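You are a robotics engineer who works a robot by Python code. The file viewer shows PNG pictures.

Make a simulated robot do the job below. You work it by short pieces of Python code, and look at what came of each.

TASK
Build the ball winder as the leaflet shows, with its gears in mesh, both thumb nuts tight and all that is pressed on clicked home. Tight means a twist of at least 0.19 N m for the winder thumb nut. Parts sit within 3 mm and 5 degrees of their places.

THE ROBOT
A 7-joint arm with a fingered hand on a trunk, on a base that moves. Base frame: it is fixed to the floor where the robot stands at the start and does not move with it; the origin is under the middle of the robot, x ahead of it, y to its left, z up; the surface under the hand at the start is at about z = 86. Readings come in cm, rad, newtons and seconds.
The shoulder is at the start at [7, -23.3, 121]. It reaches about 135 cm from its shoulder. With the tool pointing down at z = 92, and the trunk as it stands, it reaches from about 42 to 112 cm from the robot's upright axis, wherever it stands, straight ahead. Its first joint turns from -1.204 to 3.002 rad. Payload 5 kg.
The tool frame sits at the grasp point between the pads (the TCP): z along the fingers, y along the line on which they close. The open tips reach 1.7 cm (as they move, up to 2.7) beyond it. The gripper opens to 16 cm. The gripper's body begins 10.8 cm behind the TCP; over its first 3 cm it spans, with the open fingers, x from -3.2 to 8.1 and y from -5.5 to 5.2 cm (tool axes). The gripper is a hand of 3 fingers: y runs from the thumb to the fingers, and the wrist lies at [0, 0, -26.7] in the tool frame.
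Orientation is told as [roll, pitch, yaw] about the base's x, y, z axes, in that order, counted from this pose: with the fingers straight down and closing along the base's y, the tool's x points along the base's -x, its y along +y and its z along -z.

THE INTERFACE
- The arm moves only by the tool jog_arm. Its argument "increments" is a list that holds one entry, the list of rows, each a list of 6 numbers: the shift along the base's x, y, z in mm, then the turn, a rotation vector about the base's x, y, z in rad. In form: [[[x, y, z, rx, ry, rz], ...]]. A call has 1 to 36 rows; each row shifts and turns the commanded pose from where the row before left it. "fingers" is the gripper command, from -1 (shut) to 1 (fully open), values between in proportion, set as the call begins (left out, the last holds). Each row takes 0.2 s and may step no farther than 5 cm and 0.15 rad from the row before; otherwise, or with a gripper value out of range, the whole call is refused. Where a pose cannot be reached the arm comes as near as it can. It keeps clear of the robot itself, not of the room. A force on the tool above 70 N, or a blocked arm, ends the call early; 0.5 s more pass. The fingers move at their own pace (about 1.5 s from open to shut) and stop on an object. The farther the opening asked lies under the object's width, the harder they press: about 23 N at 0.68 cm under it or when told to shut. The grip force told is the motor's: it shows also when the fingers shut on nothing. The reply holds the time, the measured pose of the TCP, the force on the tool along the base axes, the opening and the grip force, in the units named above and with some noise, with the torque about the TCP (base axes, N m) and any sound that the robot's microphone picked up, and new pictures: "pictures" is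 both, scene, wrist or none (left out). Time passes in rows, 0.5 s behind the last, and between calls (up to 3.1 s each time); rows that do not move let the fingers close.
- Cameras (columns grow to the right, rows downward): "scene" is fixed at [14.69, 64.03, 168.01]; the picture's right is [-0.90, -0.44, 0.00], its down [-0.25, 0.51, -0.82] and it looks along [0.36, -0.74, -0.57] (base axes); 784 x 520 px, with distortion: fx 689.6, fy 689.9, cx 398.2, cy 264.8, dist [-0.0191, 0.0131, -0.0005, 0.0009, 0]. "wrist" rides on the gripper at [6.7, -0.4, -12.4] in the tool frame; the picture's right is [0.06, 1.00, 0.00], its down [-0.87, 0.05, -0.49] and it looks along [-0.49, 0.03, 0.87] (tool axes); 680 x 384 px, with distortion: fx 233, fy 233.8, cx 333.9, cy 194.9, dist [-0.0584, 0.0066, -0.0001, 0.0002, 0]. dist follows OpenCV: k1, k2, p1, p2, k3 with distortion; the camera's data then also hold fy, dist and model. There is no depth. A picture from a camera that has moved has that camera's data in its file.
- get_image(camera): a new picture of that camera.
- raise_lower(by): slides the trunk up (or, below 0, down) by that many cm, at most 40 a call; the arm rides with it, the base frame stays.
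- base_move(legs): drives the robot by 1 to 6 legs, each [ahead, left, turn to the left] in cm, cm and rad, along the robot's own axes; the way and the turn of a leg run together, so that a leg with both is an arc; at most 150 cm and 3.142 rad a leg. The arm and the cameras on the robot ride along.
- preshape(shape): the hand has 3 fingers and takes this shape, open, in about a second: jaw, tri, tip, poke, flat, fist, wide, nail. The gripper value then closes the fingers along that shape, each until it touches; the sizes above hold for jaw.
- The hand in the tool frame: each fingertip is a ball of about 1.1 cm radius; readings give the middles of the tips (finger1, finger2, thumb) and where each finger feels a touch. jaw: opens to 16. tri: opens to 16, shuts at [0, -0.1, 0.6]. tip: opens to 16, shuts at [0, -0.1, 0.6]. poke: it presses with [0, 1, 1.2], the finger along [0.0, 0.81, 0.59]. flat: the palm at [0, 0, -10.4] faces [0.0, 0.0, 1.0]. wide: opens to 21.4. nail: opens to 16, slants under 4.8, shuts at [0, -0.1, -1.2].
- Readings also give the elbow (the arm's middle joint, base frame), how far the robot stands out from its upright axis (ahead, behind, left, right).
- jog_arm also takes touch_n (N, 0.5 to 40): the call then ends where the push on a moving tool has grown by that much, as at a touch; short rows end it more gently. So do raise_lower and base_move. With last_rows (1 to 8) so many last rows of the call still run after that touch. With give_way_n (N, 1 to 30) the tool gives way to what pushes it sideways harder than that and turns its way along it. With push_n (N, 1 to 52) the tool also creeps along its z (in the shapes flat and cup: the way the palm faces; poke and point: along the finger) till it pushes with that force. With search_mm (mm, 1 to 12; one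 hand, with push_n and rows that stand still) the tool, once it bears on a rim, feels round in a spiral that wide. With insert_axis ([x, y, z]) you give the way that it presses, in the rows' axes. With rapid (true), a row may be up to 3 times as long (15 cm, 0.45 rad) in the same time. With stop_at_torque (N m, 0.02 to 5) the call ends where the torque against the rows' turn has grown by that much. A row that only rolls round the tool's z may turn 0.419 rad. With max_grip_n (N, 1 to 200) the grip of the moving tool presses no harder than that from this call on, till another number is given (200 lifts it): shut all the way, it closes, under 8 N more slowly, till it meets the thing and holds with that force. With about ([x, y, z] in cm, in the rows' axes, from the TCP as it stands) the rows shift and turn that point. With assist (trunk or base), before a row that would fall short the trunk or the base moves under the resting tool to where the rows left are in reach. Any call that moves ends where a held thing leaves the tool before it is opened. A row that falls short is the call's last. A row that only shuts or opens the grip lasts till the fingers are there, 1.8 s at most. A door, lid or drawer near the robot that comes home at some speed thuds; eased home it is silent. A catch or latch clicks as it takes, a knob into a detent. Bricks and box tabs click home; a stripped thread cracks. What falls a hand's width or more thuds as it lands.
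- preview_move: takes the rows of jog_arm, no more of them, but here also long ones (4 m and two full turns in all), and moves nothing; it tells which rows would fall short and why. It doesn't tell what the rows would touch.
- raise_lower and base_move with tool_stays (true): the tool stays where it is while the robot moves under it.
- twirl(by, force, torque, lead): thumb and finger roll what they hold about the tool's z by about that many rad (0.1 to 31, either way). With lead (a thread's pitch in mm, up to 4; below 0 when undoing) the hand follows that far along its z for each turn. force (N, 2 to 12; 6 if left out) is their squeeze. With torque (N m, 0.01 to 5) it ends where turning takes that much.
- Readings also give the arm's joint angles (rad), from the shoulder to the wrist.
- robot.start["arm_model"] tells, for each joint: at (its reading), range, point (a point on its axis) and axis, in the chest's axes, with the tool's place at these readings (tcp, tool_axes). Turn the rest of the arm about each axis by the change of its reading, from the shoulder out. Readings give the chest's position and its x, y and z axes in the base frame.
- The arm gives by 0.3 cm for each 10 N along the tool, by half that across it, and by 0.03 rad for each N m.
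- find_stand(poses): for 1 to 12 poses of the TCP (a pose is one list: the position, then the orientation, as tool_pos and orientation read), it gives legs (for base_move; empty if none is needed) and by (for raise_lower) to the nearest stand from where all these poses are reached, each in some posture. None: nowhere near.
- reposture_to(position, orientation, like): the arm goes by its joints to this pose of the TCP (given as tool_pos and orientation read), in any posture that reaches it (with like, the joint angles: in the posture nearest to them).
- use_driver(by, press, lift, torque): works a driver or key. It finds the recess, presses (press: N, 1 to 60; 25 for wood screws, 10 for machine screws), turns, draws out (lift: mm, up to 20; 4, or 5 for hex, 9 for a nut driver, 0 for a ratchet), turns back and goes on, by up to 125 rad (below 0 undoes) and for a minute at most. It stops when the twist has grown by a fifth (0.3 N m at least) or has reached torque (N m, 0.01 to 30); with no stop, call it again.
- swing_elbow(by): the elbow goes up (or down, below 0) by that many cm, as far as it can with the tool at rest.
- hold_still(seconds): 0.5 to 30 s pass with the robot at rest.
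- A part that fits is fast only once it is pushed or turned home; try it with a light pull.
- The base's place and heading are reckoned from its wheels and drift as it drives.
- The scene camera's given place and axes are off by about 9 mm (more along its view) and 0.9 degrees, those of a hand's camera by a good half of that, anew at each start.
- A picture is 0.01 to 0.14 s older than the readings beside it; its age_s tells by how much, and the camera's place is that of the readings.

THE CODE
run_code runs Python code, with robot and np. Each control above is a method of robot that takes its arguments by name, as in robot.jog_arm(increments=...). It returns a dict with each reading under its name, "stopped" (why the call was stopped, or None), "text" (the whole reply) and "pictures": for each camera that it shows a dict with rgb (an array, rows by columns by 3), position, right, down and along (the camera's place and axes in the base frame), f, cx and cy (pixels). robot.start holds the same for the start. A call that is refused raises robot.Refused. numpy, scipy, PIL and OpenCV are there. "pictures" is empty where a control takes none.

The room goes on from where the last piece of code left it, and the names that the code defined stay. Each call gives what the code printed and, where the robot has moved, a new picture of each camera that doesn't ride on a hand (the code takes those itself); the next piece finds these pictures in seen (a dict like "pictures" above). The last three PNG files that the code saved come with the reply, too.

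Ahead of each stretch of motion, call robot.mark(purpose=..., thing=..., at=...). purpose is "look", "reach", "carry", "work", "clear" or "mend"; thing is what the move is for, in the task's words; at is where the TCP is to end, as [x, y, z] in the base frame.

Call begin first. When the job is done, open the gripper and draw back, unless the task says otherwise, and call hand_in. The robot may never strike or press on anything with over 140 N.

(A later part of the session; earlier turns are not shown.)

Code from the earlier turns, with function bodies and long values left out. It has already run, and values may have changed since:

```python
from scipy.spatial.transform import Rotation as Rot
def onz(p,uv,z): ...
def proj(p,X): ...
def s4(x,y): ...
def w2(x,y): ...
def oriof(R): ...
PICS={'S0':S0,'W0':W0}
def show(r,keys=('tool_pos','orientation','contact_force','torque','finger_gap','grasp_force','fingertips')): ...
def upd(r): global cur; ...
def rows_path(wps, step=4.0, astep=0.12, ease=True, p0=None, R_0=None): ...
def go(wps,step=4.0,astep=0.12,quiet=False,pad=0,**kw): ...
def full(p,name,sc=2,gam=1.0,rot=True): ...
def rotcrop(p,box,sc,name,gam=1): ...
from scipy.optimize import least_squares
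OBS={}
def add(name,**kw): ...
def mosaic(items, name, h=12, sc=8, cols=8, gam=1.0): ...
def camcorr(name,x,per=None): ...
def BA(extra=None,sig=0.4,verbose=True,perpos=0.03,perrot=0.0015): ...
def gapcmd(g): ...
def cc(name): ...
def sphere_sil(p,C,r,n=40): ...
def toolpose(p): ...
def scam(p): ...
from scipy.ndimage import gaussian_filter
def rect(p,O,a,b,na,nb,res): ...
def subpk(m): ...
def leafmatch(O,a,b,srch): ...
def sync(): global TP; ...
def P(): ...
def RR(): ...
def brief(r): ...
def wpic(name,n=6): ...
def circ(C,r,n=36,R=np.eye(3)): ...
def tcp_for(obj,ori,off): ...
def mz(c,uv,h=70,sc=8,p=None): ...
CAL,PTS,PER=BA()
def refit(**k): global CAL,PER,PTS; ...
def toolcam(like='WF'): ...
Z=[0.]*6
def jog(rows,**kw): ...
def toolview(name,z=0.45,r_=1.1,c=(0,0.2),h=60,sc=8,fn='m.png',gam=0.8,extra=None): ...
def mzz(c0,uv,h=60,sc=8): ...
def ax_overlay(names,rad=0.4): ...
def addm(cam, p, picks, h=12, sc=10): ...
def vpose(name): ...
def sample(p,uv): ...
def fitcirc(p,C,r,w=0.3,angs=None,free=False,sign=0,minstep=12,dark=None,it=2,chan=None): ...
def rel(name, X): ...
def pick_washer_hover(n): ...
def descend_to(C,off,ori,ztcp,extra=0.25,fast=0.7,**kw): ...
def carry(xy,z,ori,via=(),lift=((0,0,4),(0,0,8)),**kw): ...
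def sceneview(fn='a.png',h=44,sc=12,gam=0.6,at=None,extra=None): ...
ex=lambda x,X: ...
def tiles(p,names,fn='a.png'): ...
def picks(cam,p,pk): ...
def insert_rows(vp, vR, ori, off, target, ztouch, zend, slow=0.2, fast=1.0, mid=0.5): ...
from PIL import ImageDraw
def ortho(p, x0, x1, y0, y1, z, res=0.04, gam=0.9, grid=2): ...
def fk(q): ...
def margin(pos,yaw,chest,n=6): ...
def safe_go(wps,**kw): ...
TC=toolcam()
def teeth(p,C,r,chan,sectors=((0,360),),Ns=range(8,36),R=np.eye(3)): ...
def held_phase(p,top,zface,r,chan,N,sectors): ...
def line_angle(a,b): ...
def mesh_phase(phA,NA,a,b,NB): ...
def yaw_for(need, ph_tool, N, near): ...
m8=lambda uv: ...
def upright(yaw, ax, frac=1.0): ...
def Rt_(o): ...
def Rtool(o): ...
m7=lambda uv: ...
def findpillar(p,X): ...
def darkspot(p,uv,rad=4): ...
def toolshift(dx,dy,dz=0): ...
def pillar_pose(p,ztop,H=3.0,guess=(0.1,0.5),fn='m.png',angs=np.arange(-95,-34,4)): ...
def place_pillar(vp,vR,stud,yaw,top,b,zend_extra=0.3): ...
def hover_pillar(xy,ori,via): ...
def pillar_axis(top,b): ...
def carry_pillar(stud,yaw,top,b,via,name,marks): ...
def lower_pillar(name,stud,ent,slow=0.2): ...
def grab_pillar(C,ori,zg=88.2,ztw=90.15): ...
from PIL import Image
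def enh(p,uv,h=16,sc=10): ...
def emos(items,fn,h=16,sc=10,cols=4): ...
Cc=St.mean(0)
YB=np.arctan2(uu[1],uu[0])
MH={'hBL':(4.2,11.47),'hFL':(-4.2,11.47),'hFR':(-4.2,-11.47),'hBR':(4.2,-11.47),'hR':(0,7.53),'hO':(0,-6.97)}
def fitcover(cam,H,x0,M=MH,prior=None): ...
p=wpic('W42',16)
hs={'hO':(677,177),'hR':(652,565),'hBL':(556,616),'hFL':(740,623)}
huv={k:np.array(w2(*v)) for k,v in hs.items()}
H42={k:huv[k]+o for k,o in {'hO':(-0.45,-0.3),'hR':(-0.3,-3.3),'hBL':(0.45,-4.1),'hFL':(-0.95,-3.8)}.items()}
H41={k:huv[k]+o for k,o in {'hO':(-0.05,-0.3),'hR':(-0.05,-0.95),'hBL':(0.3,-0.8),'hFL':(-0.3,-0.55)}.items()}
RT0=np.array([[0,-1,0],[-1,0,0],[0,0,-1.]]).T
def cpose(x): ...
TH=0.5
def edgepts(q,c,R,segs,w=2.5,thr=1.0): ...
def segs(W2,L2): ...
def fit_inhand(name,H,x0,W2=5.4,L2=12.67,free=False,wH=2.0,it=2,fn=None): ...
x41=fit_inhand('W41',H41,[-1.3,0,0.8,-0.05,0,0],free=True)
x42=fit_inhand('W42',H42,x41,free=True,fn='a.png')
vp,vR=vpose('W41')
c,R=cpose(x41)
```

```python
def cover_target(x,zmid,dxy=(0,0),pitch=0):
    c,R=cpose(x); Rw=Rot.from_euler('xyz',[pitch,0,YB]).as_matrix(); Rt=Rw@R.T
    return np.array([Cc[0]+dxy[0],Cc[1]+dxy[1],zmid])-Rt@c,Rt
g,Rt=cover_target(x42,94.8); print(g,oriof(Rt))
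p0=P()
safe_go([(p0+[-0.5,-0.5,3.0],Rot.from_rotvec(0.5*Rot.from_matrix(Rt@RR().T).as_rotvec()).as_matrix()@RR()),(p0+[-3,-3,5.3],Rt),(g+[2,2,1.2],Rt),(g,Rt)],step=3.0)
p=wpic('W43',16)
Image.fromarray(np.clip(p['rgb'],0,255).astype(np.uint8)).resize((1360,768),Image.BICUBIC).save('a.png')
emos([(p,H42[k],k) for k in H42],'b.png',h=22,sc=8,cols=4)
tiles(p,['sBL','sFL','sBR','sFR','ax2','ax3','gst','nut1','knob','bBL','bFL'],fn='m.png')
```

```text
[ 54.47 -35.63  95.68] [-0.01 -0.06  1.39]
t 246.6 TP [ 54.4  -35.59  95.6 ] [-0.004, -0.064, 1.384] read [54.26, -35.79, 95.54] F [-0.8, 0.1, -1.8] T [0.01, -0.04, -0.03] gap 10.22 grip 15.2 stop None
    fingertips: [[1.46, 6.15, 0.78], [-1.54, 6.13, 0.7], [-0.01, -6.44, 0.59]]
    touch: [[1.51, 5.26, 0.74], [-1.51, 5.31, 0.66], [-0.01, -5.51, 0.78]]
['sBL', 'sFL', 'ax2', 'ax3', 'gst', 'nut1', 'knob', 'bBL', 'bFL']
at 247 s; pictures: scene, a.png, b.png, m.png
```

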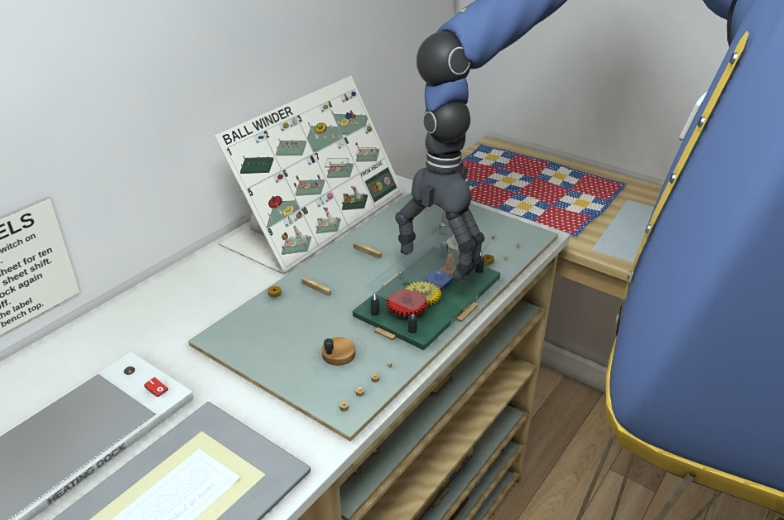

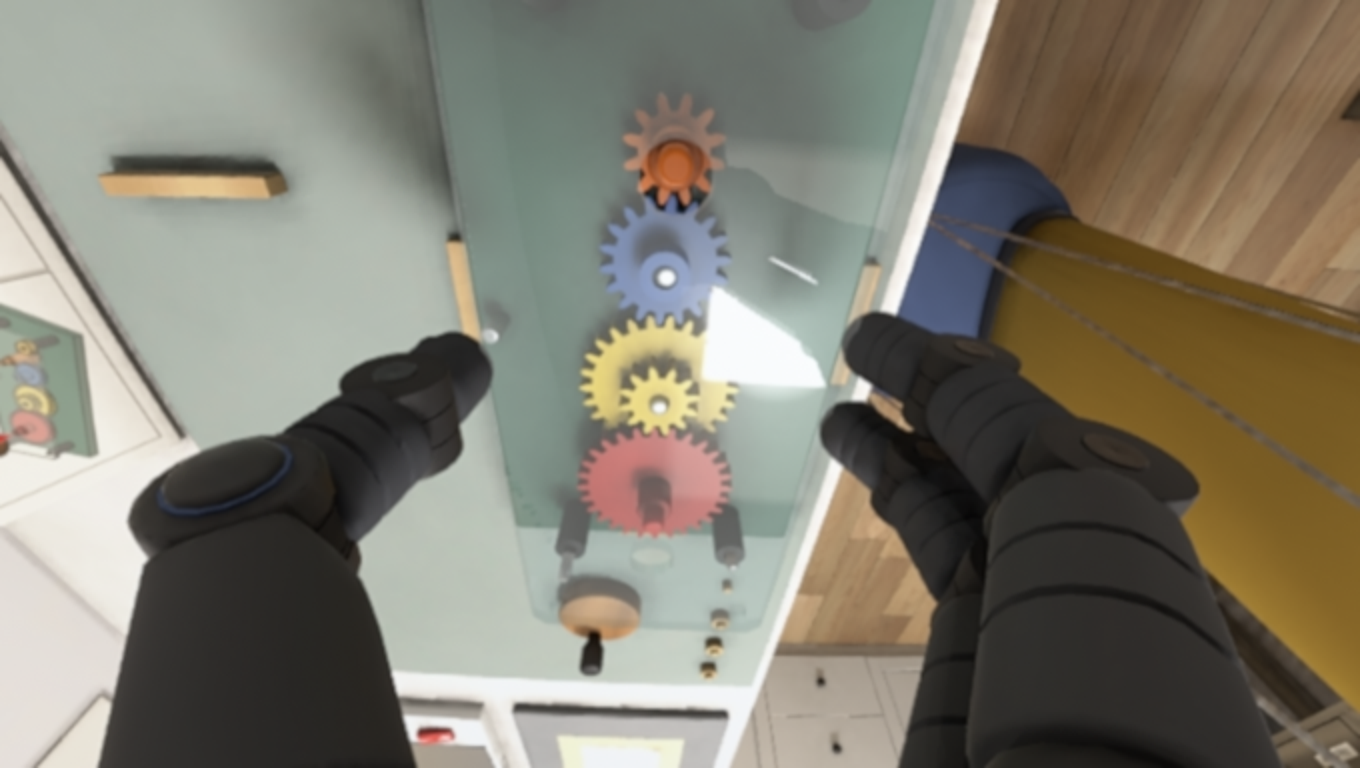

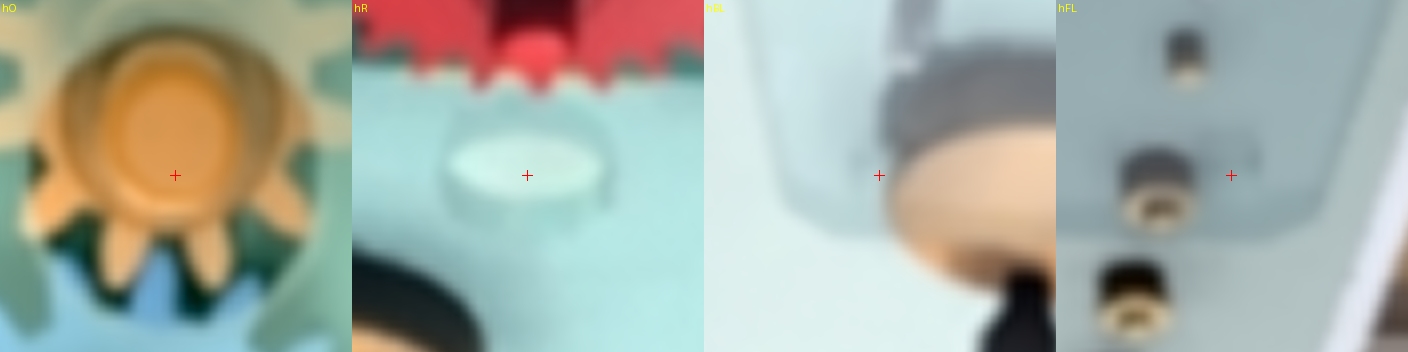

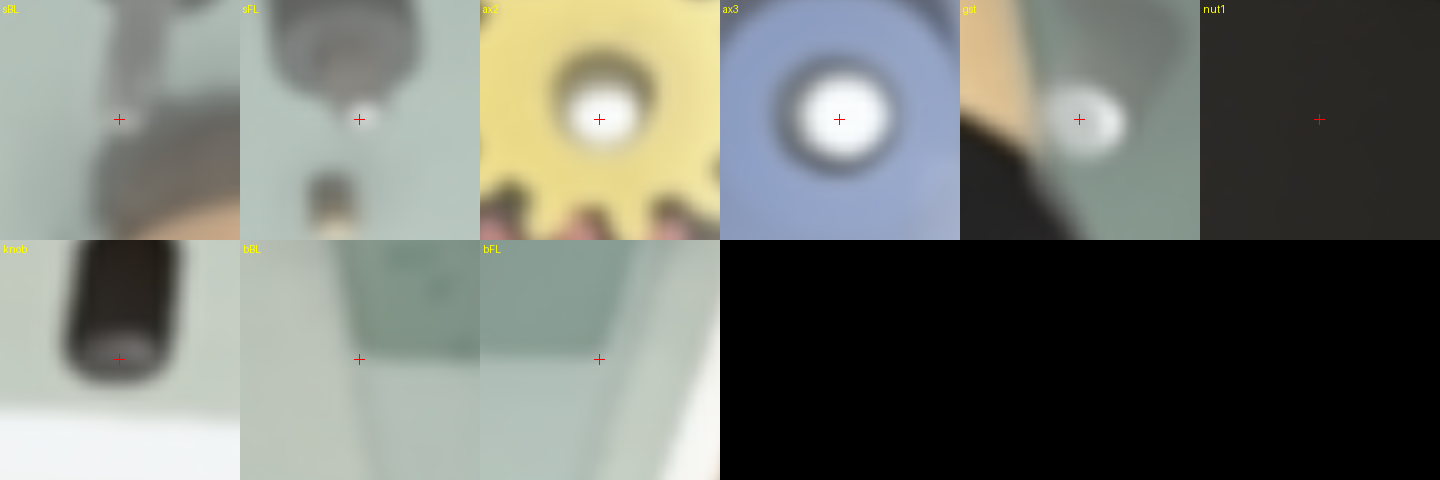

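```python
OBS.pop('cH1',None); OBS.pop('cH2',None)
vp,vR=picks('W43',p,{'sBL':(2,0),'sFL':(2,-1),'ax2':(5,-3),'ax3':(4,-3),'gst':(3,1),'knob':(0,-4),'bBL':(0,0),'bFL':(3,-2)})
H43={'hO':H42['hO']+(-0.4,0.0),'hR':H42['hR']+(-0.2,-1.2)}
x43=fit_inhand('W43',H43,x42+[0,0,0,-0.008,0,0],W2=5.41,L2=12.75,fn='a.png')
St=np.array([PTS[k][:2] for k in ['sBL','sFL','sFR','sBR']]); Cc=St.mean(0)
vv=(St[0]+St[1]-St[2]-St[3]); vv/=np.linalg.norm(vv); uu=np.array([vv[1],-vv[0]]); YB=np.arctan2(uu[1],uu[0])
def cover_err(name,x):
    vp,vR=vpose(name); c,R=cpose(x); cw=vp+vR@c; Rw=vR@R
    print('cover',cw,np.degrees(Rot.from_matrix(Rw).as_euler('xyz')),'base',Cc,np.degrees(YB))
    for h,s_ in [('hBL','sBL'),('hFL','sFL'),('hFR','sFR'),('hBR','sBR')]:
        X=cw+Rw@np.array([*MH[h],-TH/2]); print(h,np.round(X-PTS[s_],2))
cover_err('W43',x43)
print('orange top',onz(cc('W43'),H42['hO']+(-0.05,-5.06),93.25),PTS['ax4'])
```

```text
W43 res {'sBL': [0.0, -0.1], 'sFL': [0.0, -0.0], 'ax2': [-0.2, 0.1], 'ax3': [-0.0, 0.1], 'gst': [-0.0, -0.2], 'knob': [0.1, 0.2], 'bBL': [0.1, -0.1], 'bFL': [-0.1, 0.1]}
W43 c [-1.32 -0.03  0.99] deg [-4.18  1.06  0.  ] W2,L2 5.41 12.75 holes [ 0.14  0.03 -0.06  0.  ] edges 80 0.26
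cover [ 54.72 -34.22  94.69] [ -0.48   0.85 -10.64] base [ 54.73 -34.27] -10.322961159156513
hBL [0.04 0.02 0.99]
hFL [0.04 0.05 2.15]
hFR [-0.07  0.1   1.3 ]
hBR [-0.09  0.04  2.2 ]
orange top [ 53.4  -41.09  93.25] [ 53.48 -41.08  91.37]
at 247 s; pictures: a.png
```

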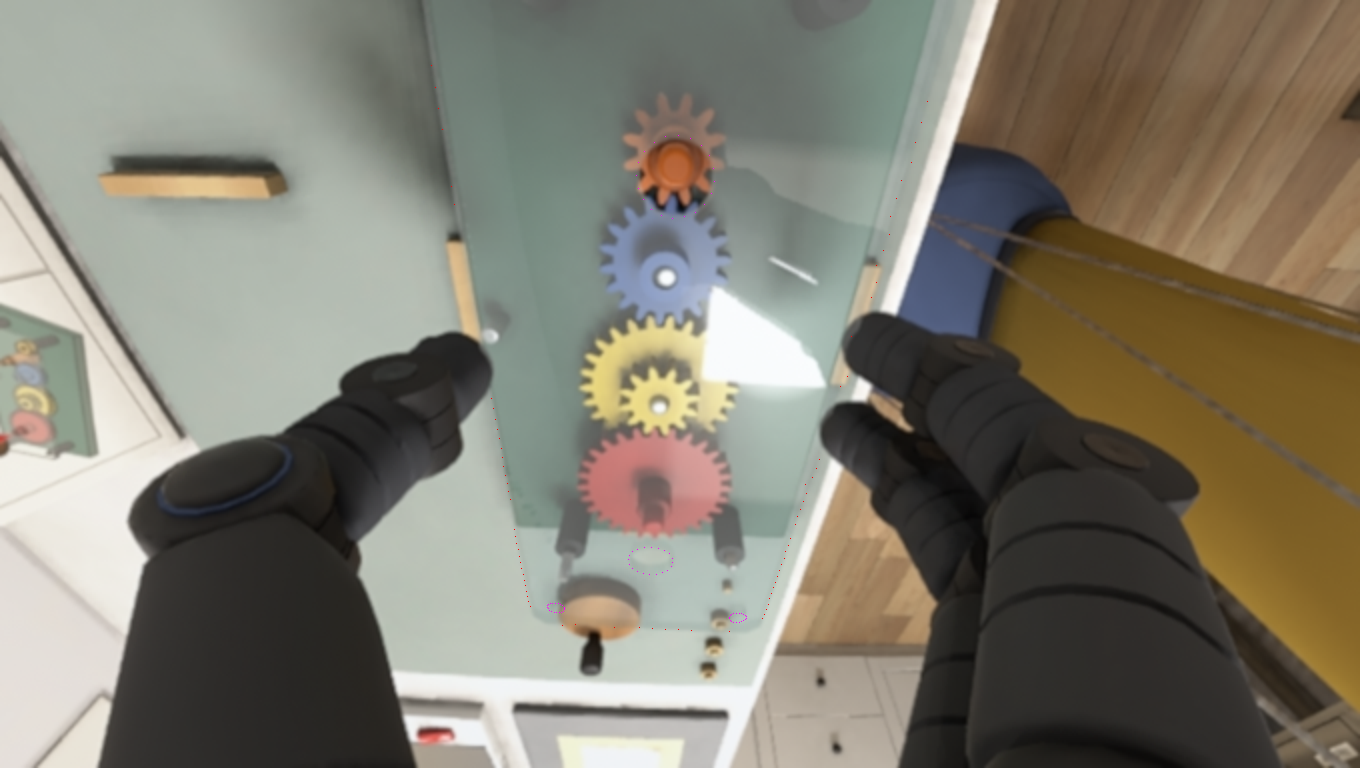

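```python
def cover_rows(name,x,zmid,n):
    vp,vR=vpose(name); g,Rt=cover_target(x,zmid); d=(g-vp)*10; rot=Rot.from_matrix(Rt@vR.T).as_rotvec(); print(d,rot)
    return [[d[0]*(i==0),d[1]*(i==0),d[2]/n,*(rot*(i==0))] for i in range(n)]
r=jog(cover_rows('W43',x43,93.0,6),touch_n=2.2)
p=wpic('W44',16)
Image.fromarray(np.clip(p['rgb'],0,255).astype(np.uint8)).resize((1360,768),Image.BICUBIC).save('a.png')
emos([(p,H42[k],k) for k in H42],'b.png',h=22,sc=8,cols=4)
tiles(p,['sBL','sFL','sBR','sFR','ax2','ax3','gst','knob','bBL','bFL'],fn='m.png')
```

```text
[  0.09  -0.58 -17.03] [ 0.01 -0.02  0.01]
t 248.2 TP [ 54.6  -35.65  93.8 ] [-0.019, -0.067, 1.394] read [54.35, -35.8, 93.91] F [-0.2, 1.5, -0.8] T [-0.03, 0.05, -0.03] gap 10.19 grip 15.0 stop None
    fingertips: [[1.46, 6.15, 0.78], [-1.54, 6.13, 0.7], [-0.01, -6.44, 0.59]]
    touch: [[1.47, 5.29, 0.67], [-1.51, 5.3, 0.82], [-0.02, -5.52, 0.68]]
['sBL', 'sFL', 'ax2', 'ax3', 'gst', 'knob', 'bBL', 'bFL']
at 248 s; pictures: scene, a.png, b.png, m.png
```

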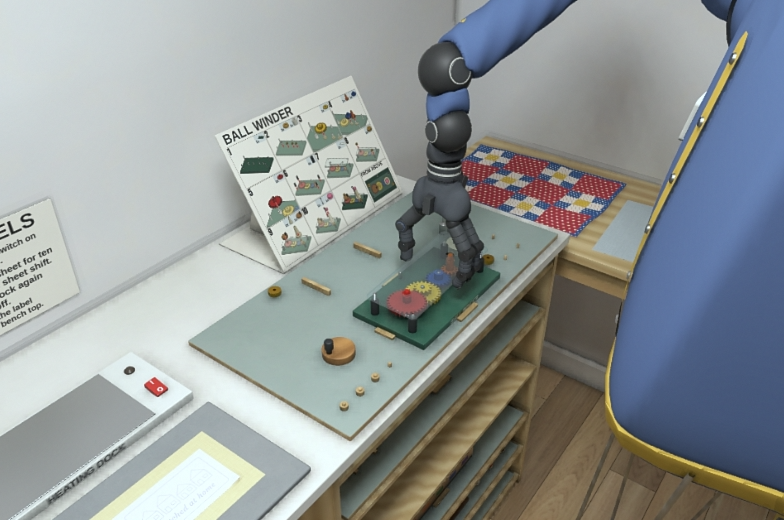

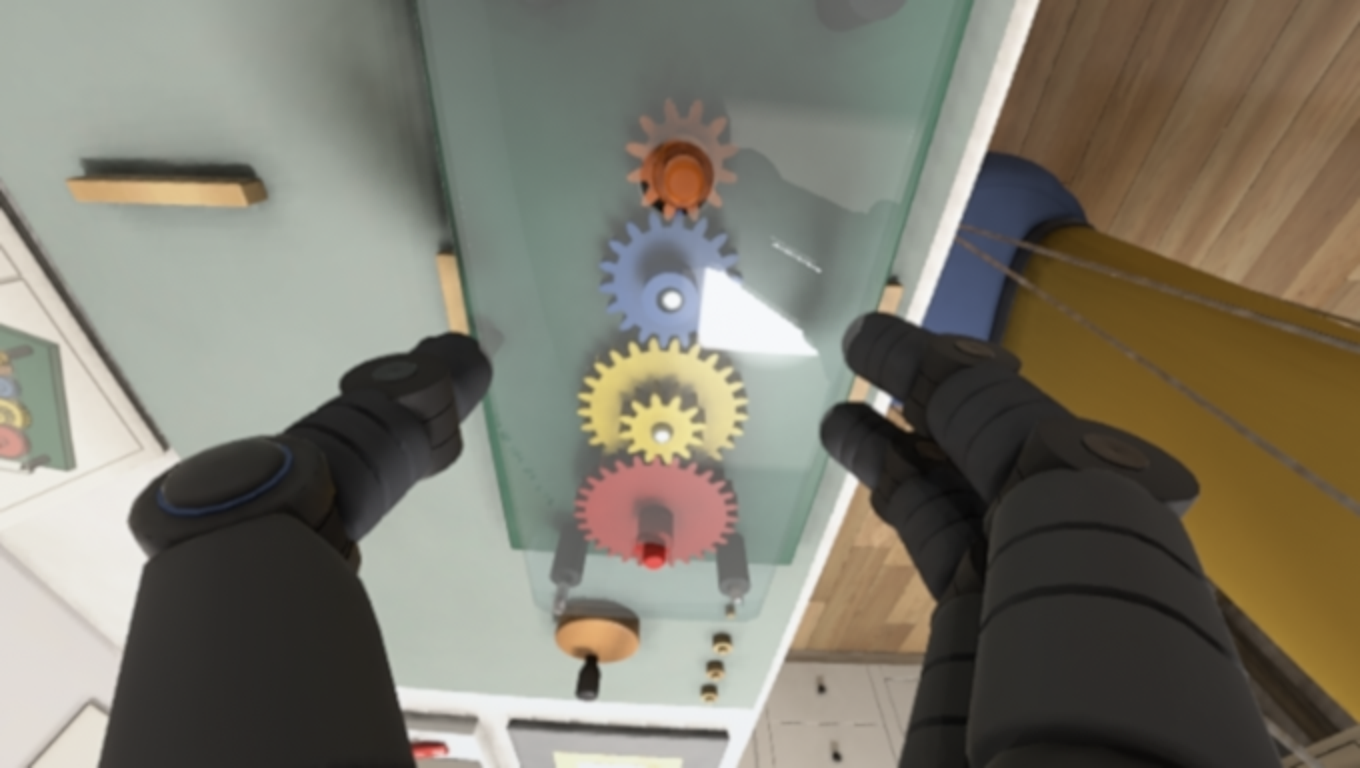

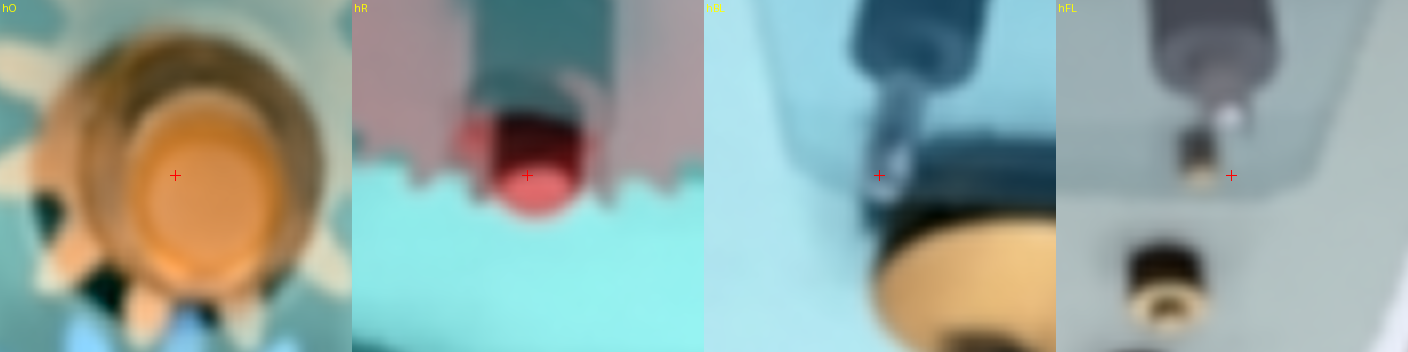

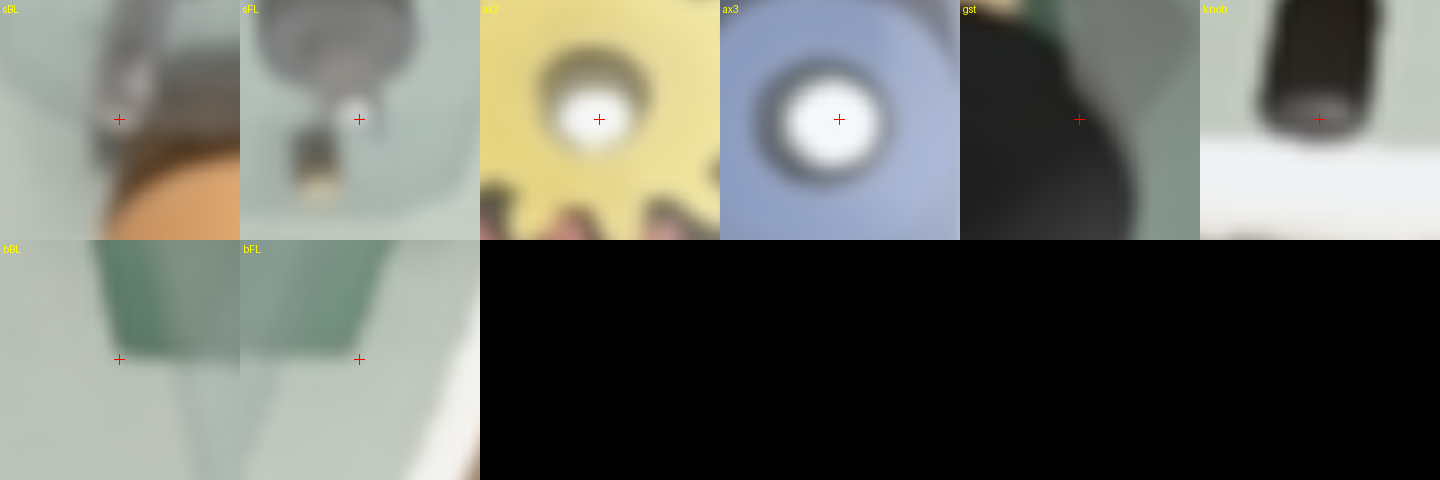

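```python
vp,vR=picks('W44',p,{'sBL':(-2,0),'sFL':(-5,-3),'ax2':(-4,-1),'ax3':(-7,2),'knob':(-1,-3),'bBL':(-2,-2),'bFL':(-4,-1)})
print(vp,oriof(vR))
H44={'hO':H42['hO']+(-0.1,0.0),'hR':H42['hR']+(0,-5.0)}
x44=fit_inhand('W44',H44,x43+[0,0,0,-0.035,0,0],W2=5.41,L2=12.75,fn='a.png')
cover_err('W44',x44)
print('orange top',onz(cc('W44'),H42['hO']+(32.5/8,24.5/8),93.25),PTS['ax4'])
c,R=cpose(x44); q=dict(TC); q['rgb']=p['rgb']
emos([(q,H44[k],k,np.vstack([proj(q,c+circ([*MH[k],z_],0.92,40)@R.T) for z_ in(-0.25,0.25)])) for k in H44],'b.png',h=24,sc=14)
sceneview('m.png',h=45,sc=11,gam=0.8,at=np.array([53,-42,92]),extra=np.array([PTS['sFR'],PTS['sBR']]));
```

```text
W44 res {'sBL': [-0.1, -0.2], 'sFL': [0.1, 0.1], 'ax2': [-0.1, 0.1], 'ax3': [0.1, -0.1], 'knob': [-0.1, 0.0], 'bBL': [-0.0, 0.1], 'bFL': [0.0, -0.1]}
[ 54.57 -35.66  93.82] [-0.02 -0.07  1.39]
W44 c [-1.29 -0.03  1.06] deg [-6.13  0.94 -0.06] W2,L2 5.41 12.75 holes [ 0.02  0.   -0.19  0.14] edges 58 0.23
cover [ 54.85 -34.33  92.85] [ -2.26  -0.09 -10.22] base [ 54.73 -34.27] -10.322961159156513
hBL [ 0.1  -0.07 -1.14]
hFL [ 0.09 -0.1  -0.13]
hFR [ 0.14 -0.06 -0.26]
hBR [ 0.14 -0.06  0.78]
orange top [ 53.43 -41.05  93.25] [ 53.48 -41.08  91.37]
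at 248 s; pictures: a.png, b.png, m.png
```

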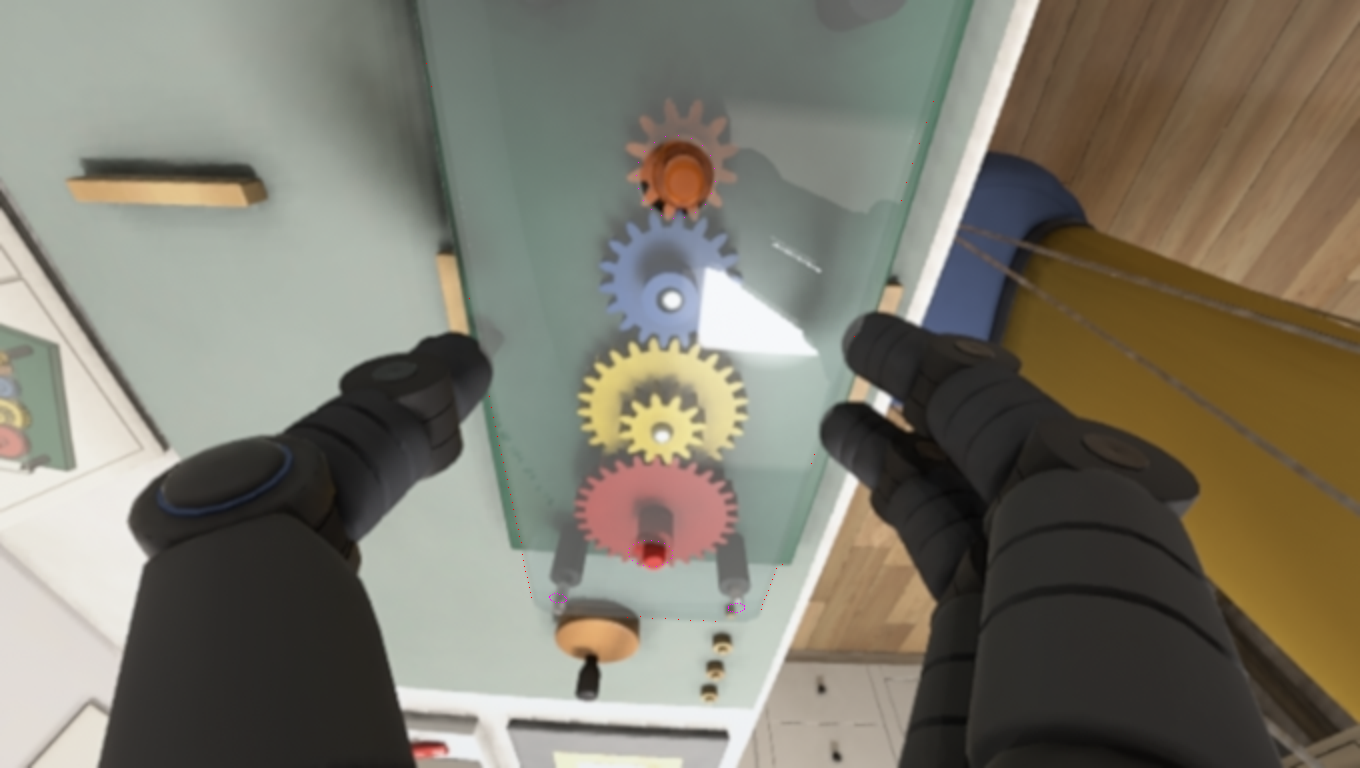

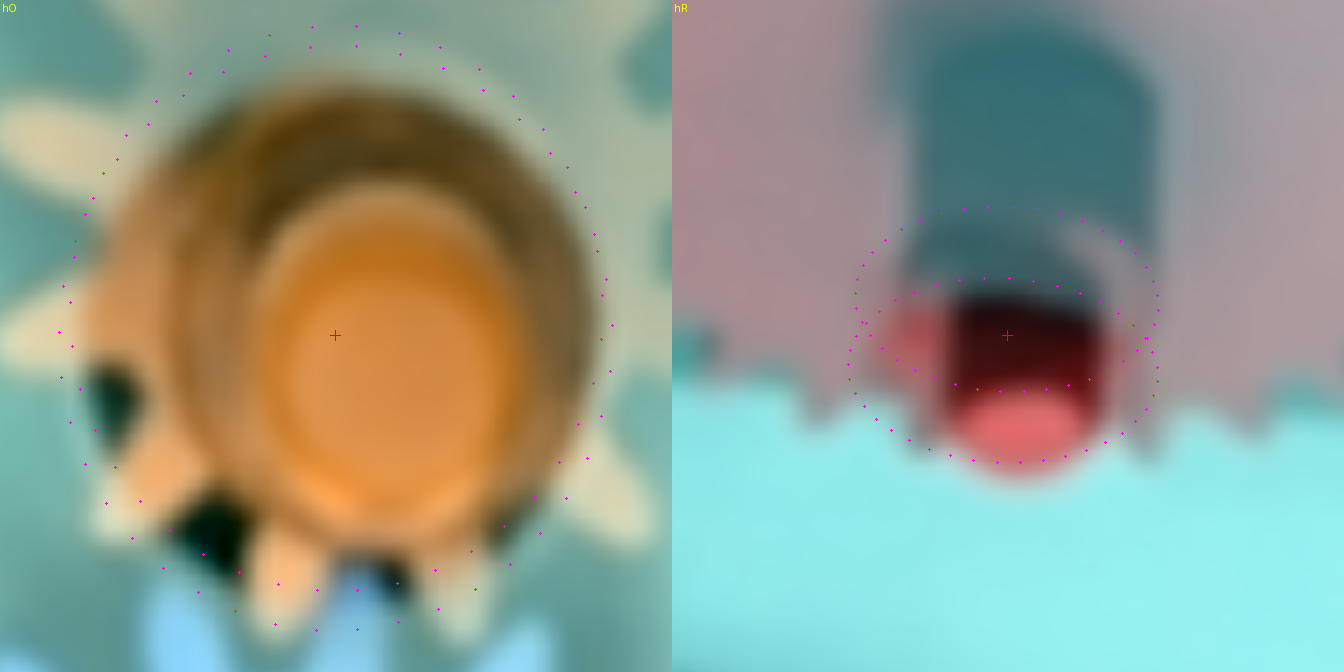

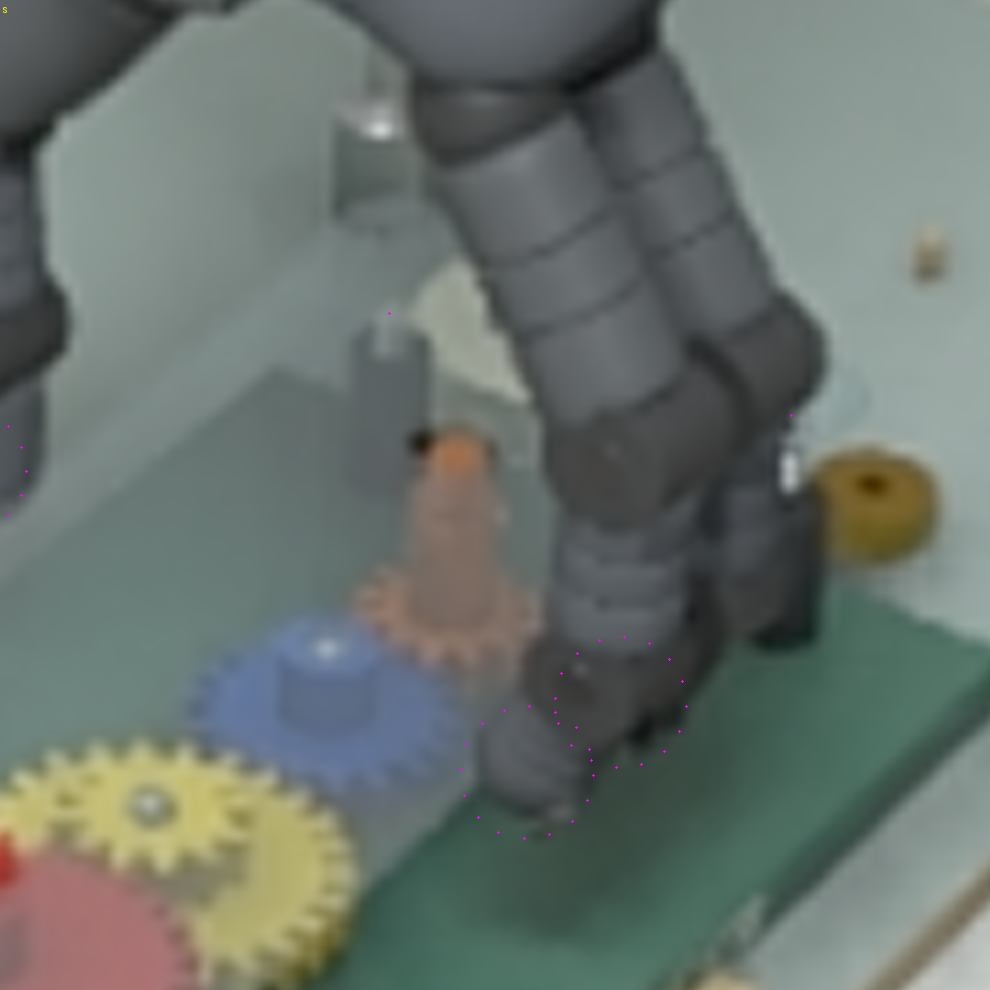

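```python
r=jog([[-1.5,0.6,0,0,0,0],Z,[0,0,-2,0,0,0],[0,0,-2,0,0,0]],touch_n=3)
p=wpic('W45',16)
Image.fromarray(np.clip(p['rgb'],0,255).astype(np.uint8)).resize((1360,768),Image.BICUBIC).save('a.png')
emos([(p,H42[k],k) for k in H42],'b.png',h=22,sc=8,cols=4)
tiles(p,['sBL','sFL','sBR','sFR','ax2','ax3','gst','knob','bBL','bFL'],fn='m.png')
```

```text
t 249.3 TP [ 54.27 -35.62  93.6 ] [-0.019, -0.068, 1.393] read [54.22, -35.77, 93.41] F [0.1, 0.2, -1.3] T [-0.06, 0.02, 0.0] gap 10.19 grip 15.7 stop None
    fingertips: [[1.46, 6.15, 0.78], [-1.54, 6.13, 0.7], [-0.01, -6.44, 0.59]]
    touch: [[1.56, 5.32, 0.66], [-1.53, 5.36, 0.86], [0.01, -5.51, 0.76]]
['sBL', 'sFL', 'ax2', 'ax3', 'gst', 'knob', 'bBL', 'bFL']
at 249 s; pictures: scene, a.png, b.png, m.png
```

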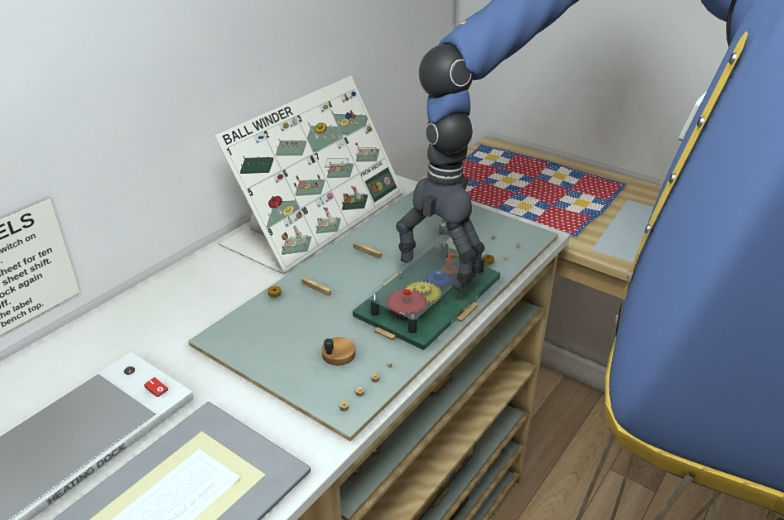

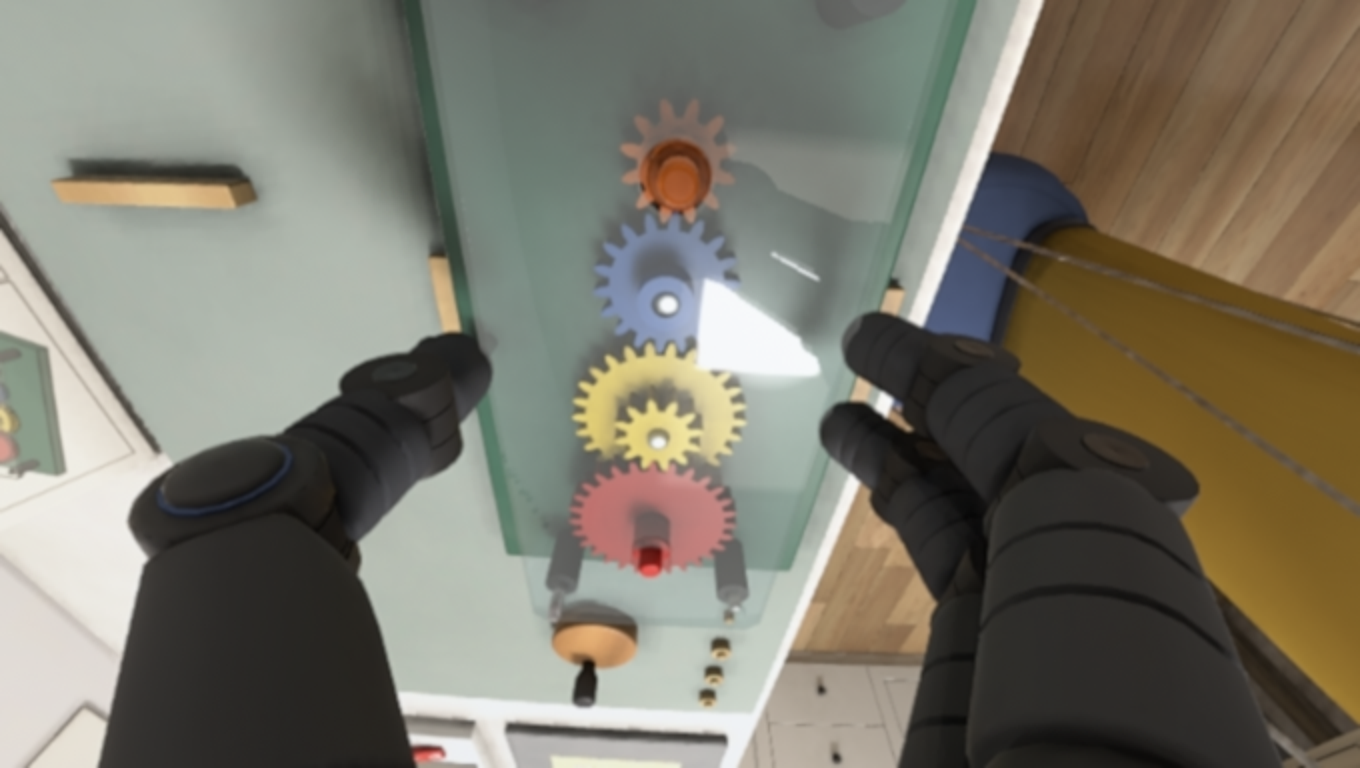

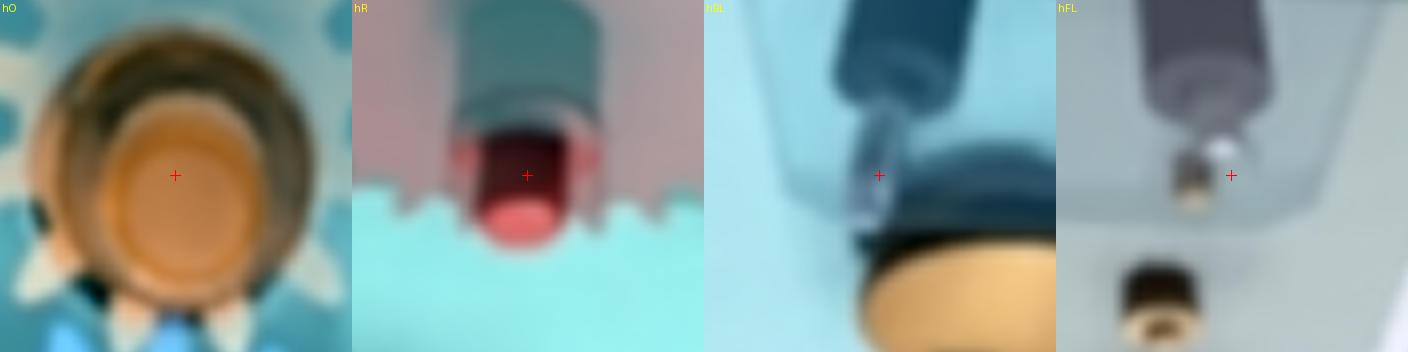

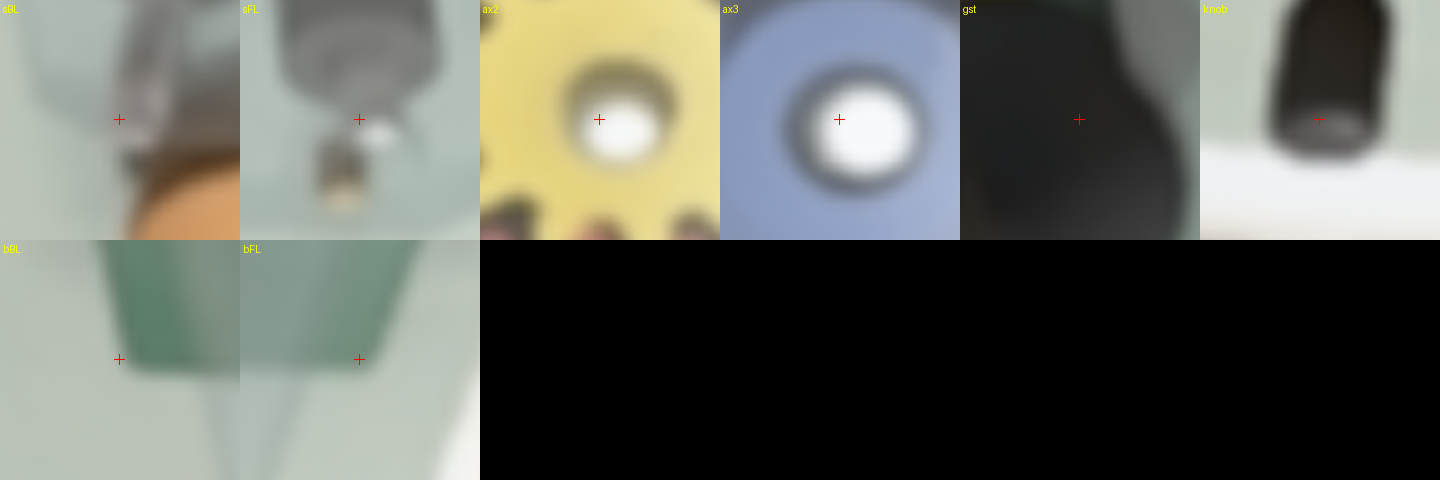

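```python
vp,vR=picks('W45',p,{'sBL':(12,17),'sFL':(16,13),'ax2':(19,12),'ax3':(24,11),'knob':(8,11),'bBL':(12,13),'bFL':(13,12)})
print(vp,oriof(vR))
H45={'hO':H42['hO']+(-0.4,0.0),'hR':H42['hR']+(-0.1,-2.2)}
x45=fit_inhand('W45',H45,x43+[0,0,0,-0.01,0,0],W2=5.41,L2=12.75,fn='a.png')
cover_err('W45',x45)
print('orange top',onz(cc('W45'),H42['hO']+(9/8,32/8),93.25),PTS['ax4'])
sceneview('m.png',h=75,sc=7,gam=0.8,at=np.array([54,-34,92]),extra=np.array([PTS['sFR'],PTS['sBR']]));
```

```text
W45 res {'sBL': [0.1, -0.3], 'sFL': [-0.0, 0.1], 'ax2': [-0.0, 0.0], 'ax3': [-0.1, 0.0], 'knob': [0.1, 0.1], 'bBL': [-0.1, -0.1], 'bFL': [0.1, -0.0]}
[ 54.4  -35.67  93.51] [-0.02 -0.07  1.39]
W45 c [-1.32 -0.04  1.06] deg [-4.62  0.85 -0.01] W2,L2 5.41 12.75 holes [ 0.08  0.06 -0.22 -0.25] edges 66 0.2
cover [ 54.7  -34.31  92.55] [ -0.85  -0.27 -10.2 ] base [ 54.73 -34.27] -10.322961159156513
hBL [-0.05 -0.03 -1.15]
hFL [-0.06 -0.06 -0.16]
hFR [-0.   -0.04 -0.85]
hBR [-0.   -0.04  0.21]
orange top [ 53.41 -41.09  93.25] [ 53.47 -41.08  91.37]
at 249 s; pictures: a.png, m.png
```

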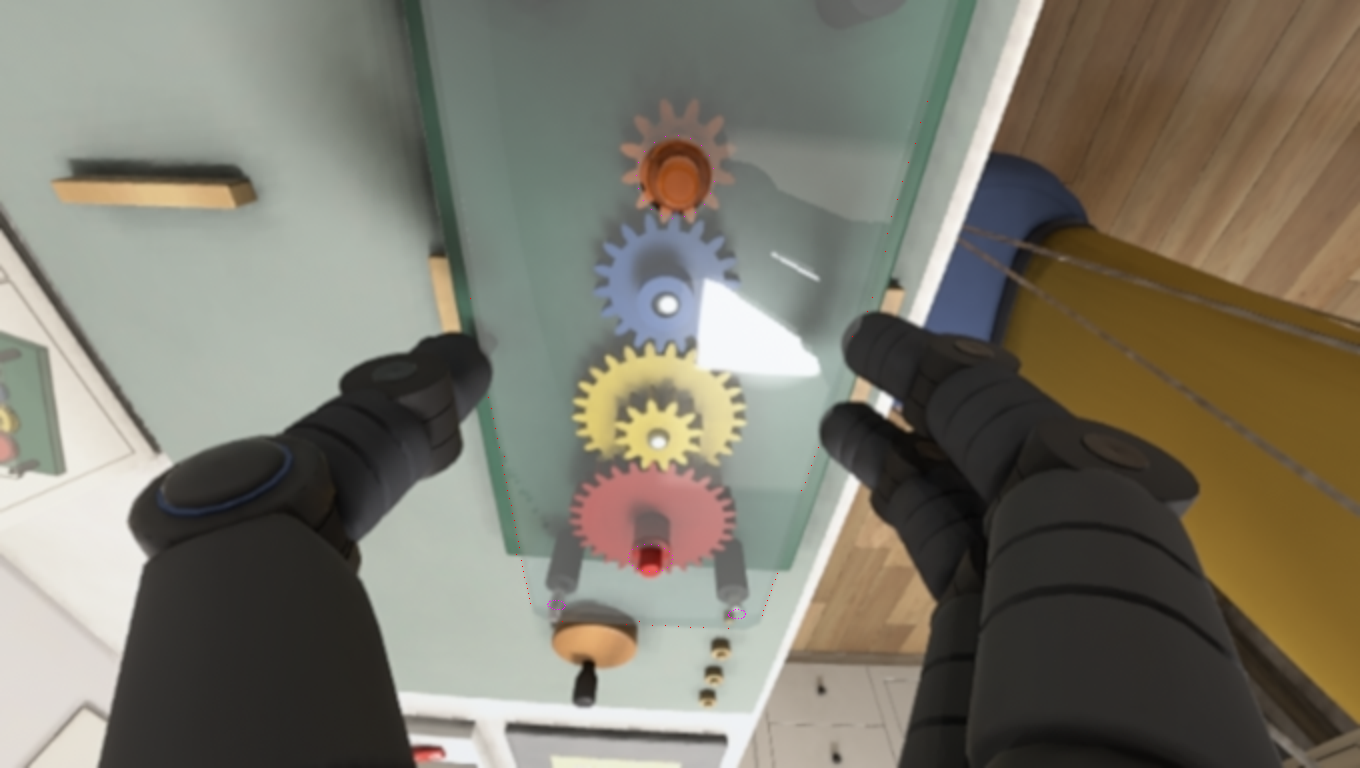

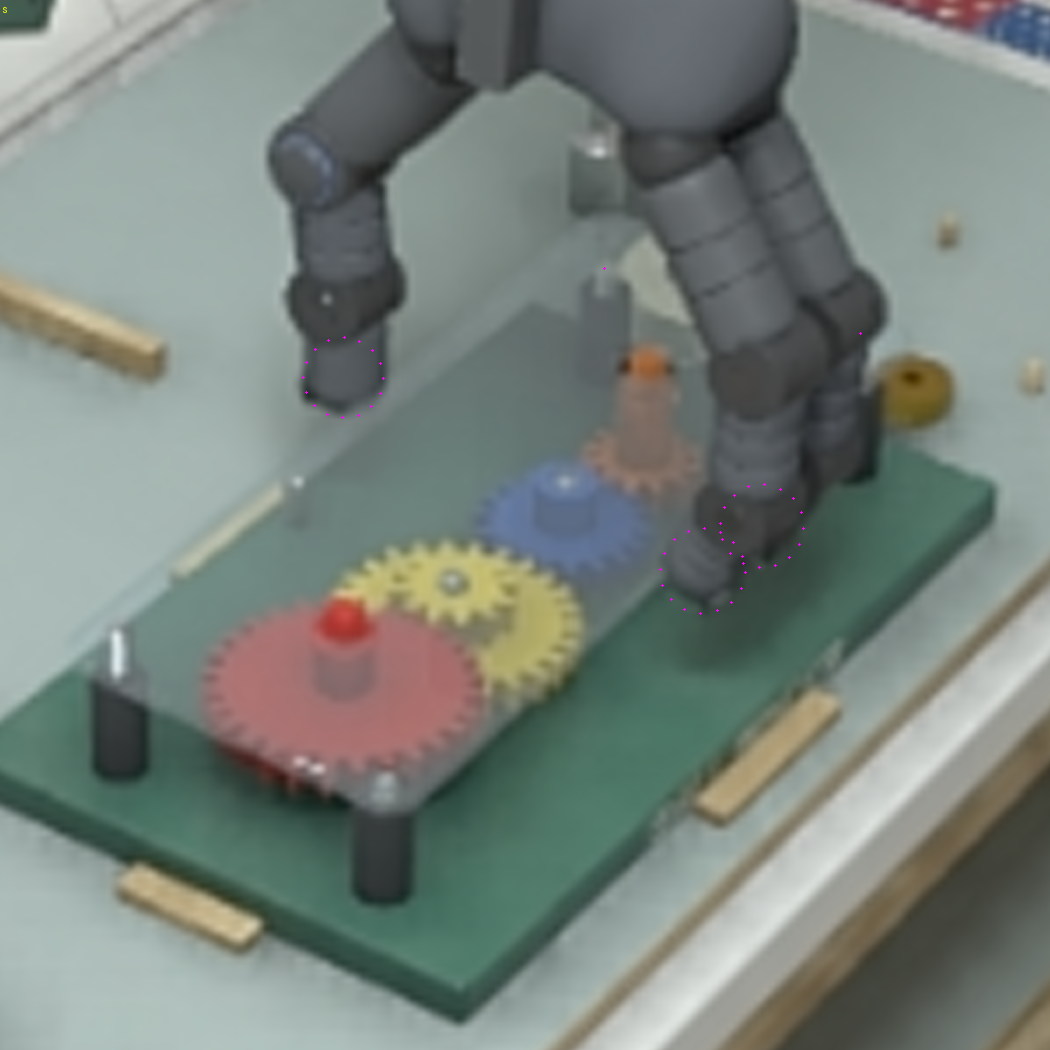

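```python
r=jog([[0.3,0.4,-1,0,0,0]]+[[0,0,-2,0,0,0]]*5+[[0,0,-1,0,0,0]],touch_n=4)
p=wpic('W46',16)
Image.fromarray(np.clip(p['rgb'],0,255).astype(np.uint8)).resize((1360,768),Image.BICUBIC).save('a.png')
emos([(p,H42[k],k) for k in H42],'b.png',h=22,sc=8,cols=4)
tiles(p,['sBL','sFL','sBR','sFR','ax2','ax3','gst','knob','bBL','bFL'],fn='m.png')
```

```text
t 251.3 TP [ 54.29 -35.8   92.82] [-0.026, -0.07, 1.393] read [54.2, -35.77, 92.66] F [-0.2, 0.2, 3.6] T [-0.04, -0.26, 0.0] gap 9.45 grip 14.6 stop stopped in row 7: the force on the tool changed by as much as was asked; the commanded pose now lies on the row's line, as far along as the tool got
    fingertips: [[1.48, 5.75, 0.72], [-1.54, 5.69, 0.72], [-0.02, -6.09, 0.46]]
    touch: [[1.45, 5.21, 0.71], [-1.53, 5.21, 0.7], [-0.06, -5.63, 1.01]]
    stopped in row 7: the force on the tool changed by as much as was asked; the commanded pose now lies on the row's line, as far along as the tool got
['sBL', 'sFL', 'ax2', 'ax3', 'gst', 'knob', 'bBL', 'bFL']
at 251 s; pictures: scene, a.png, b.png, m.png
```

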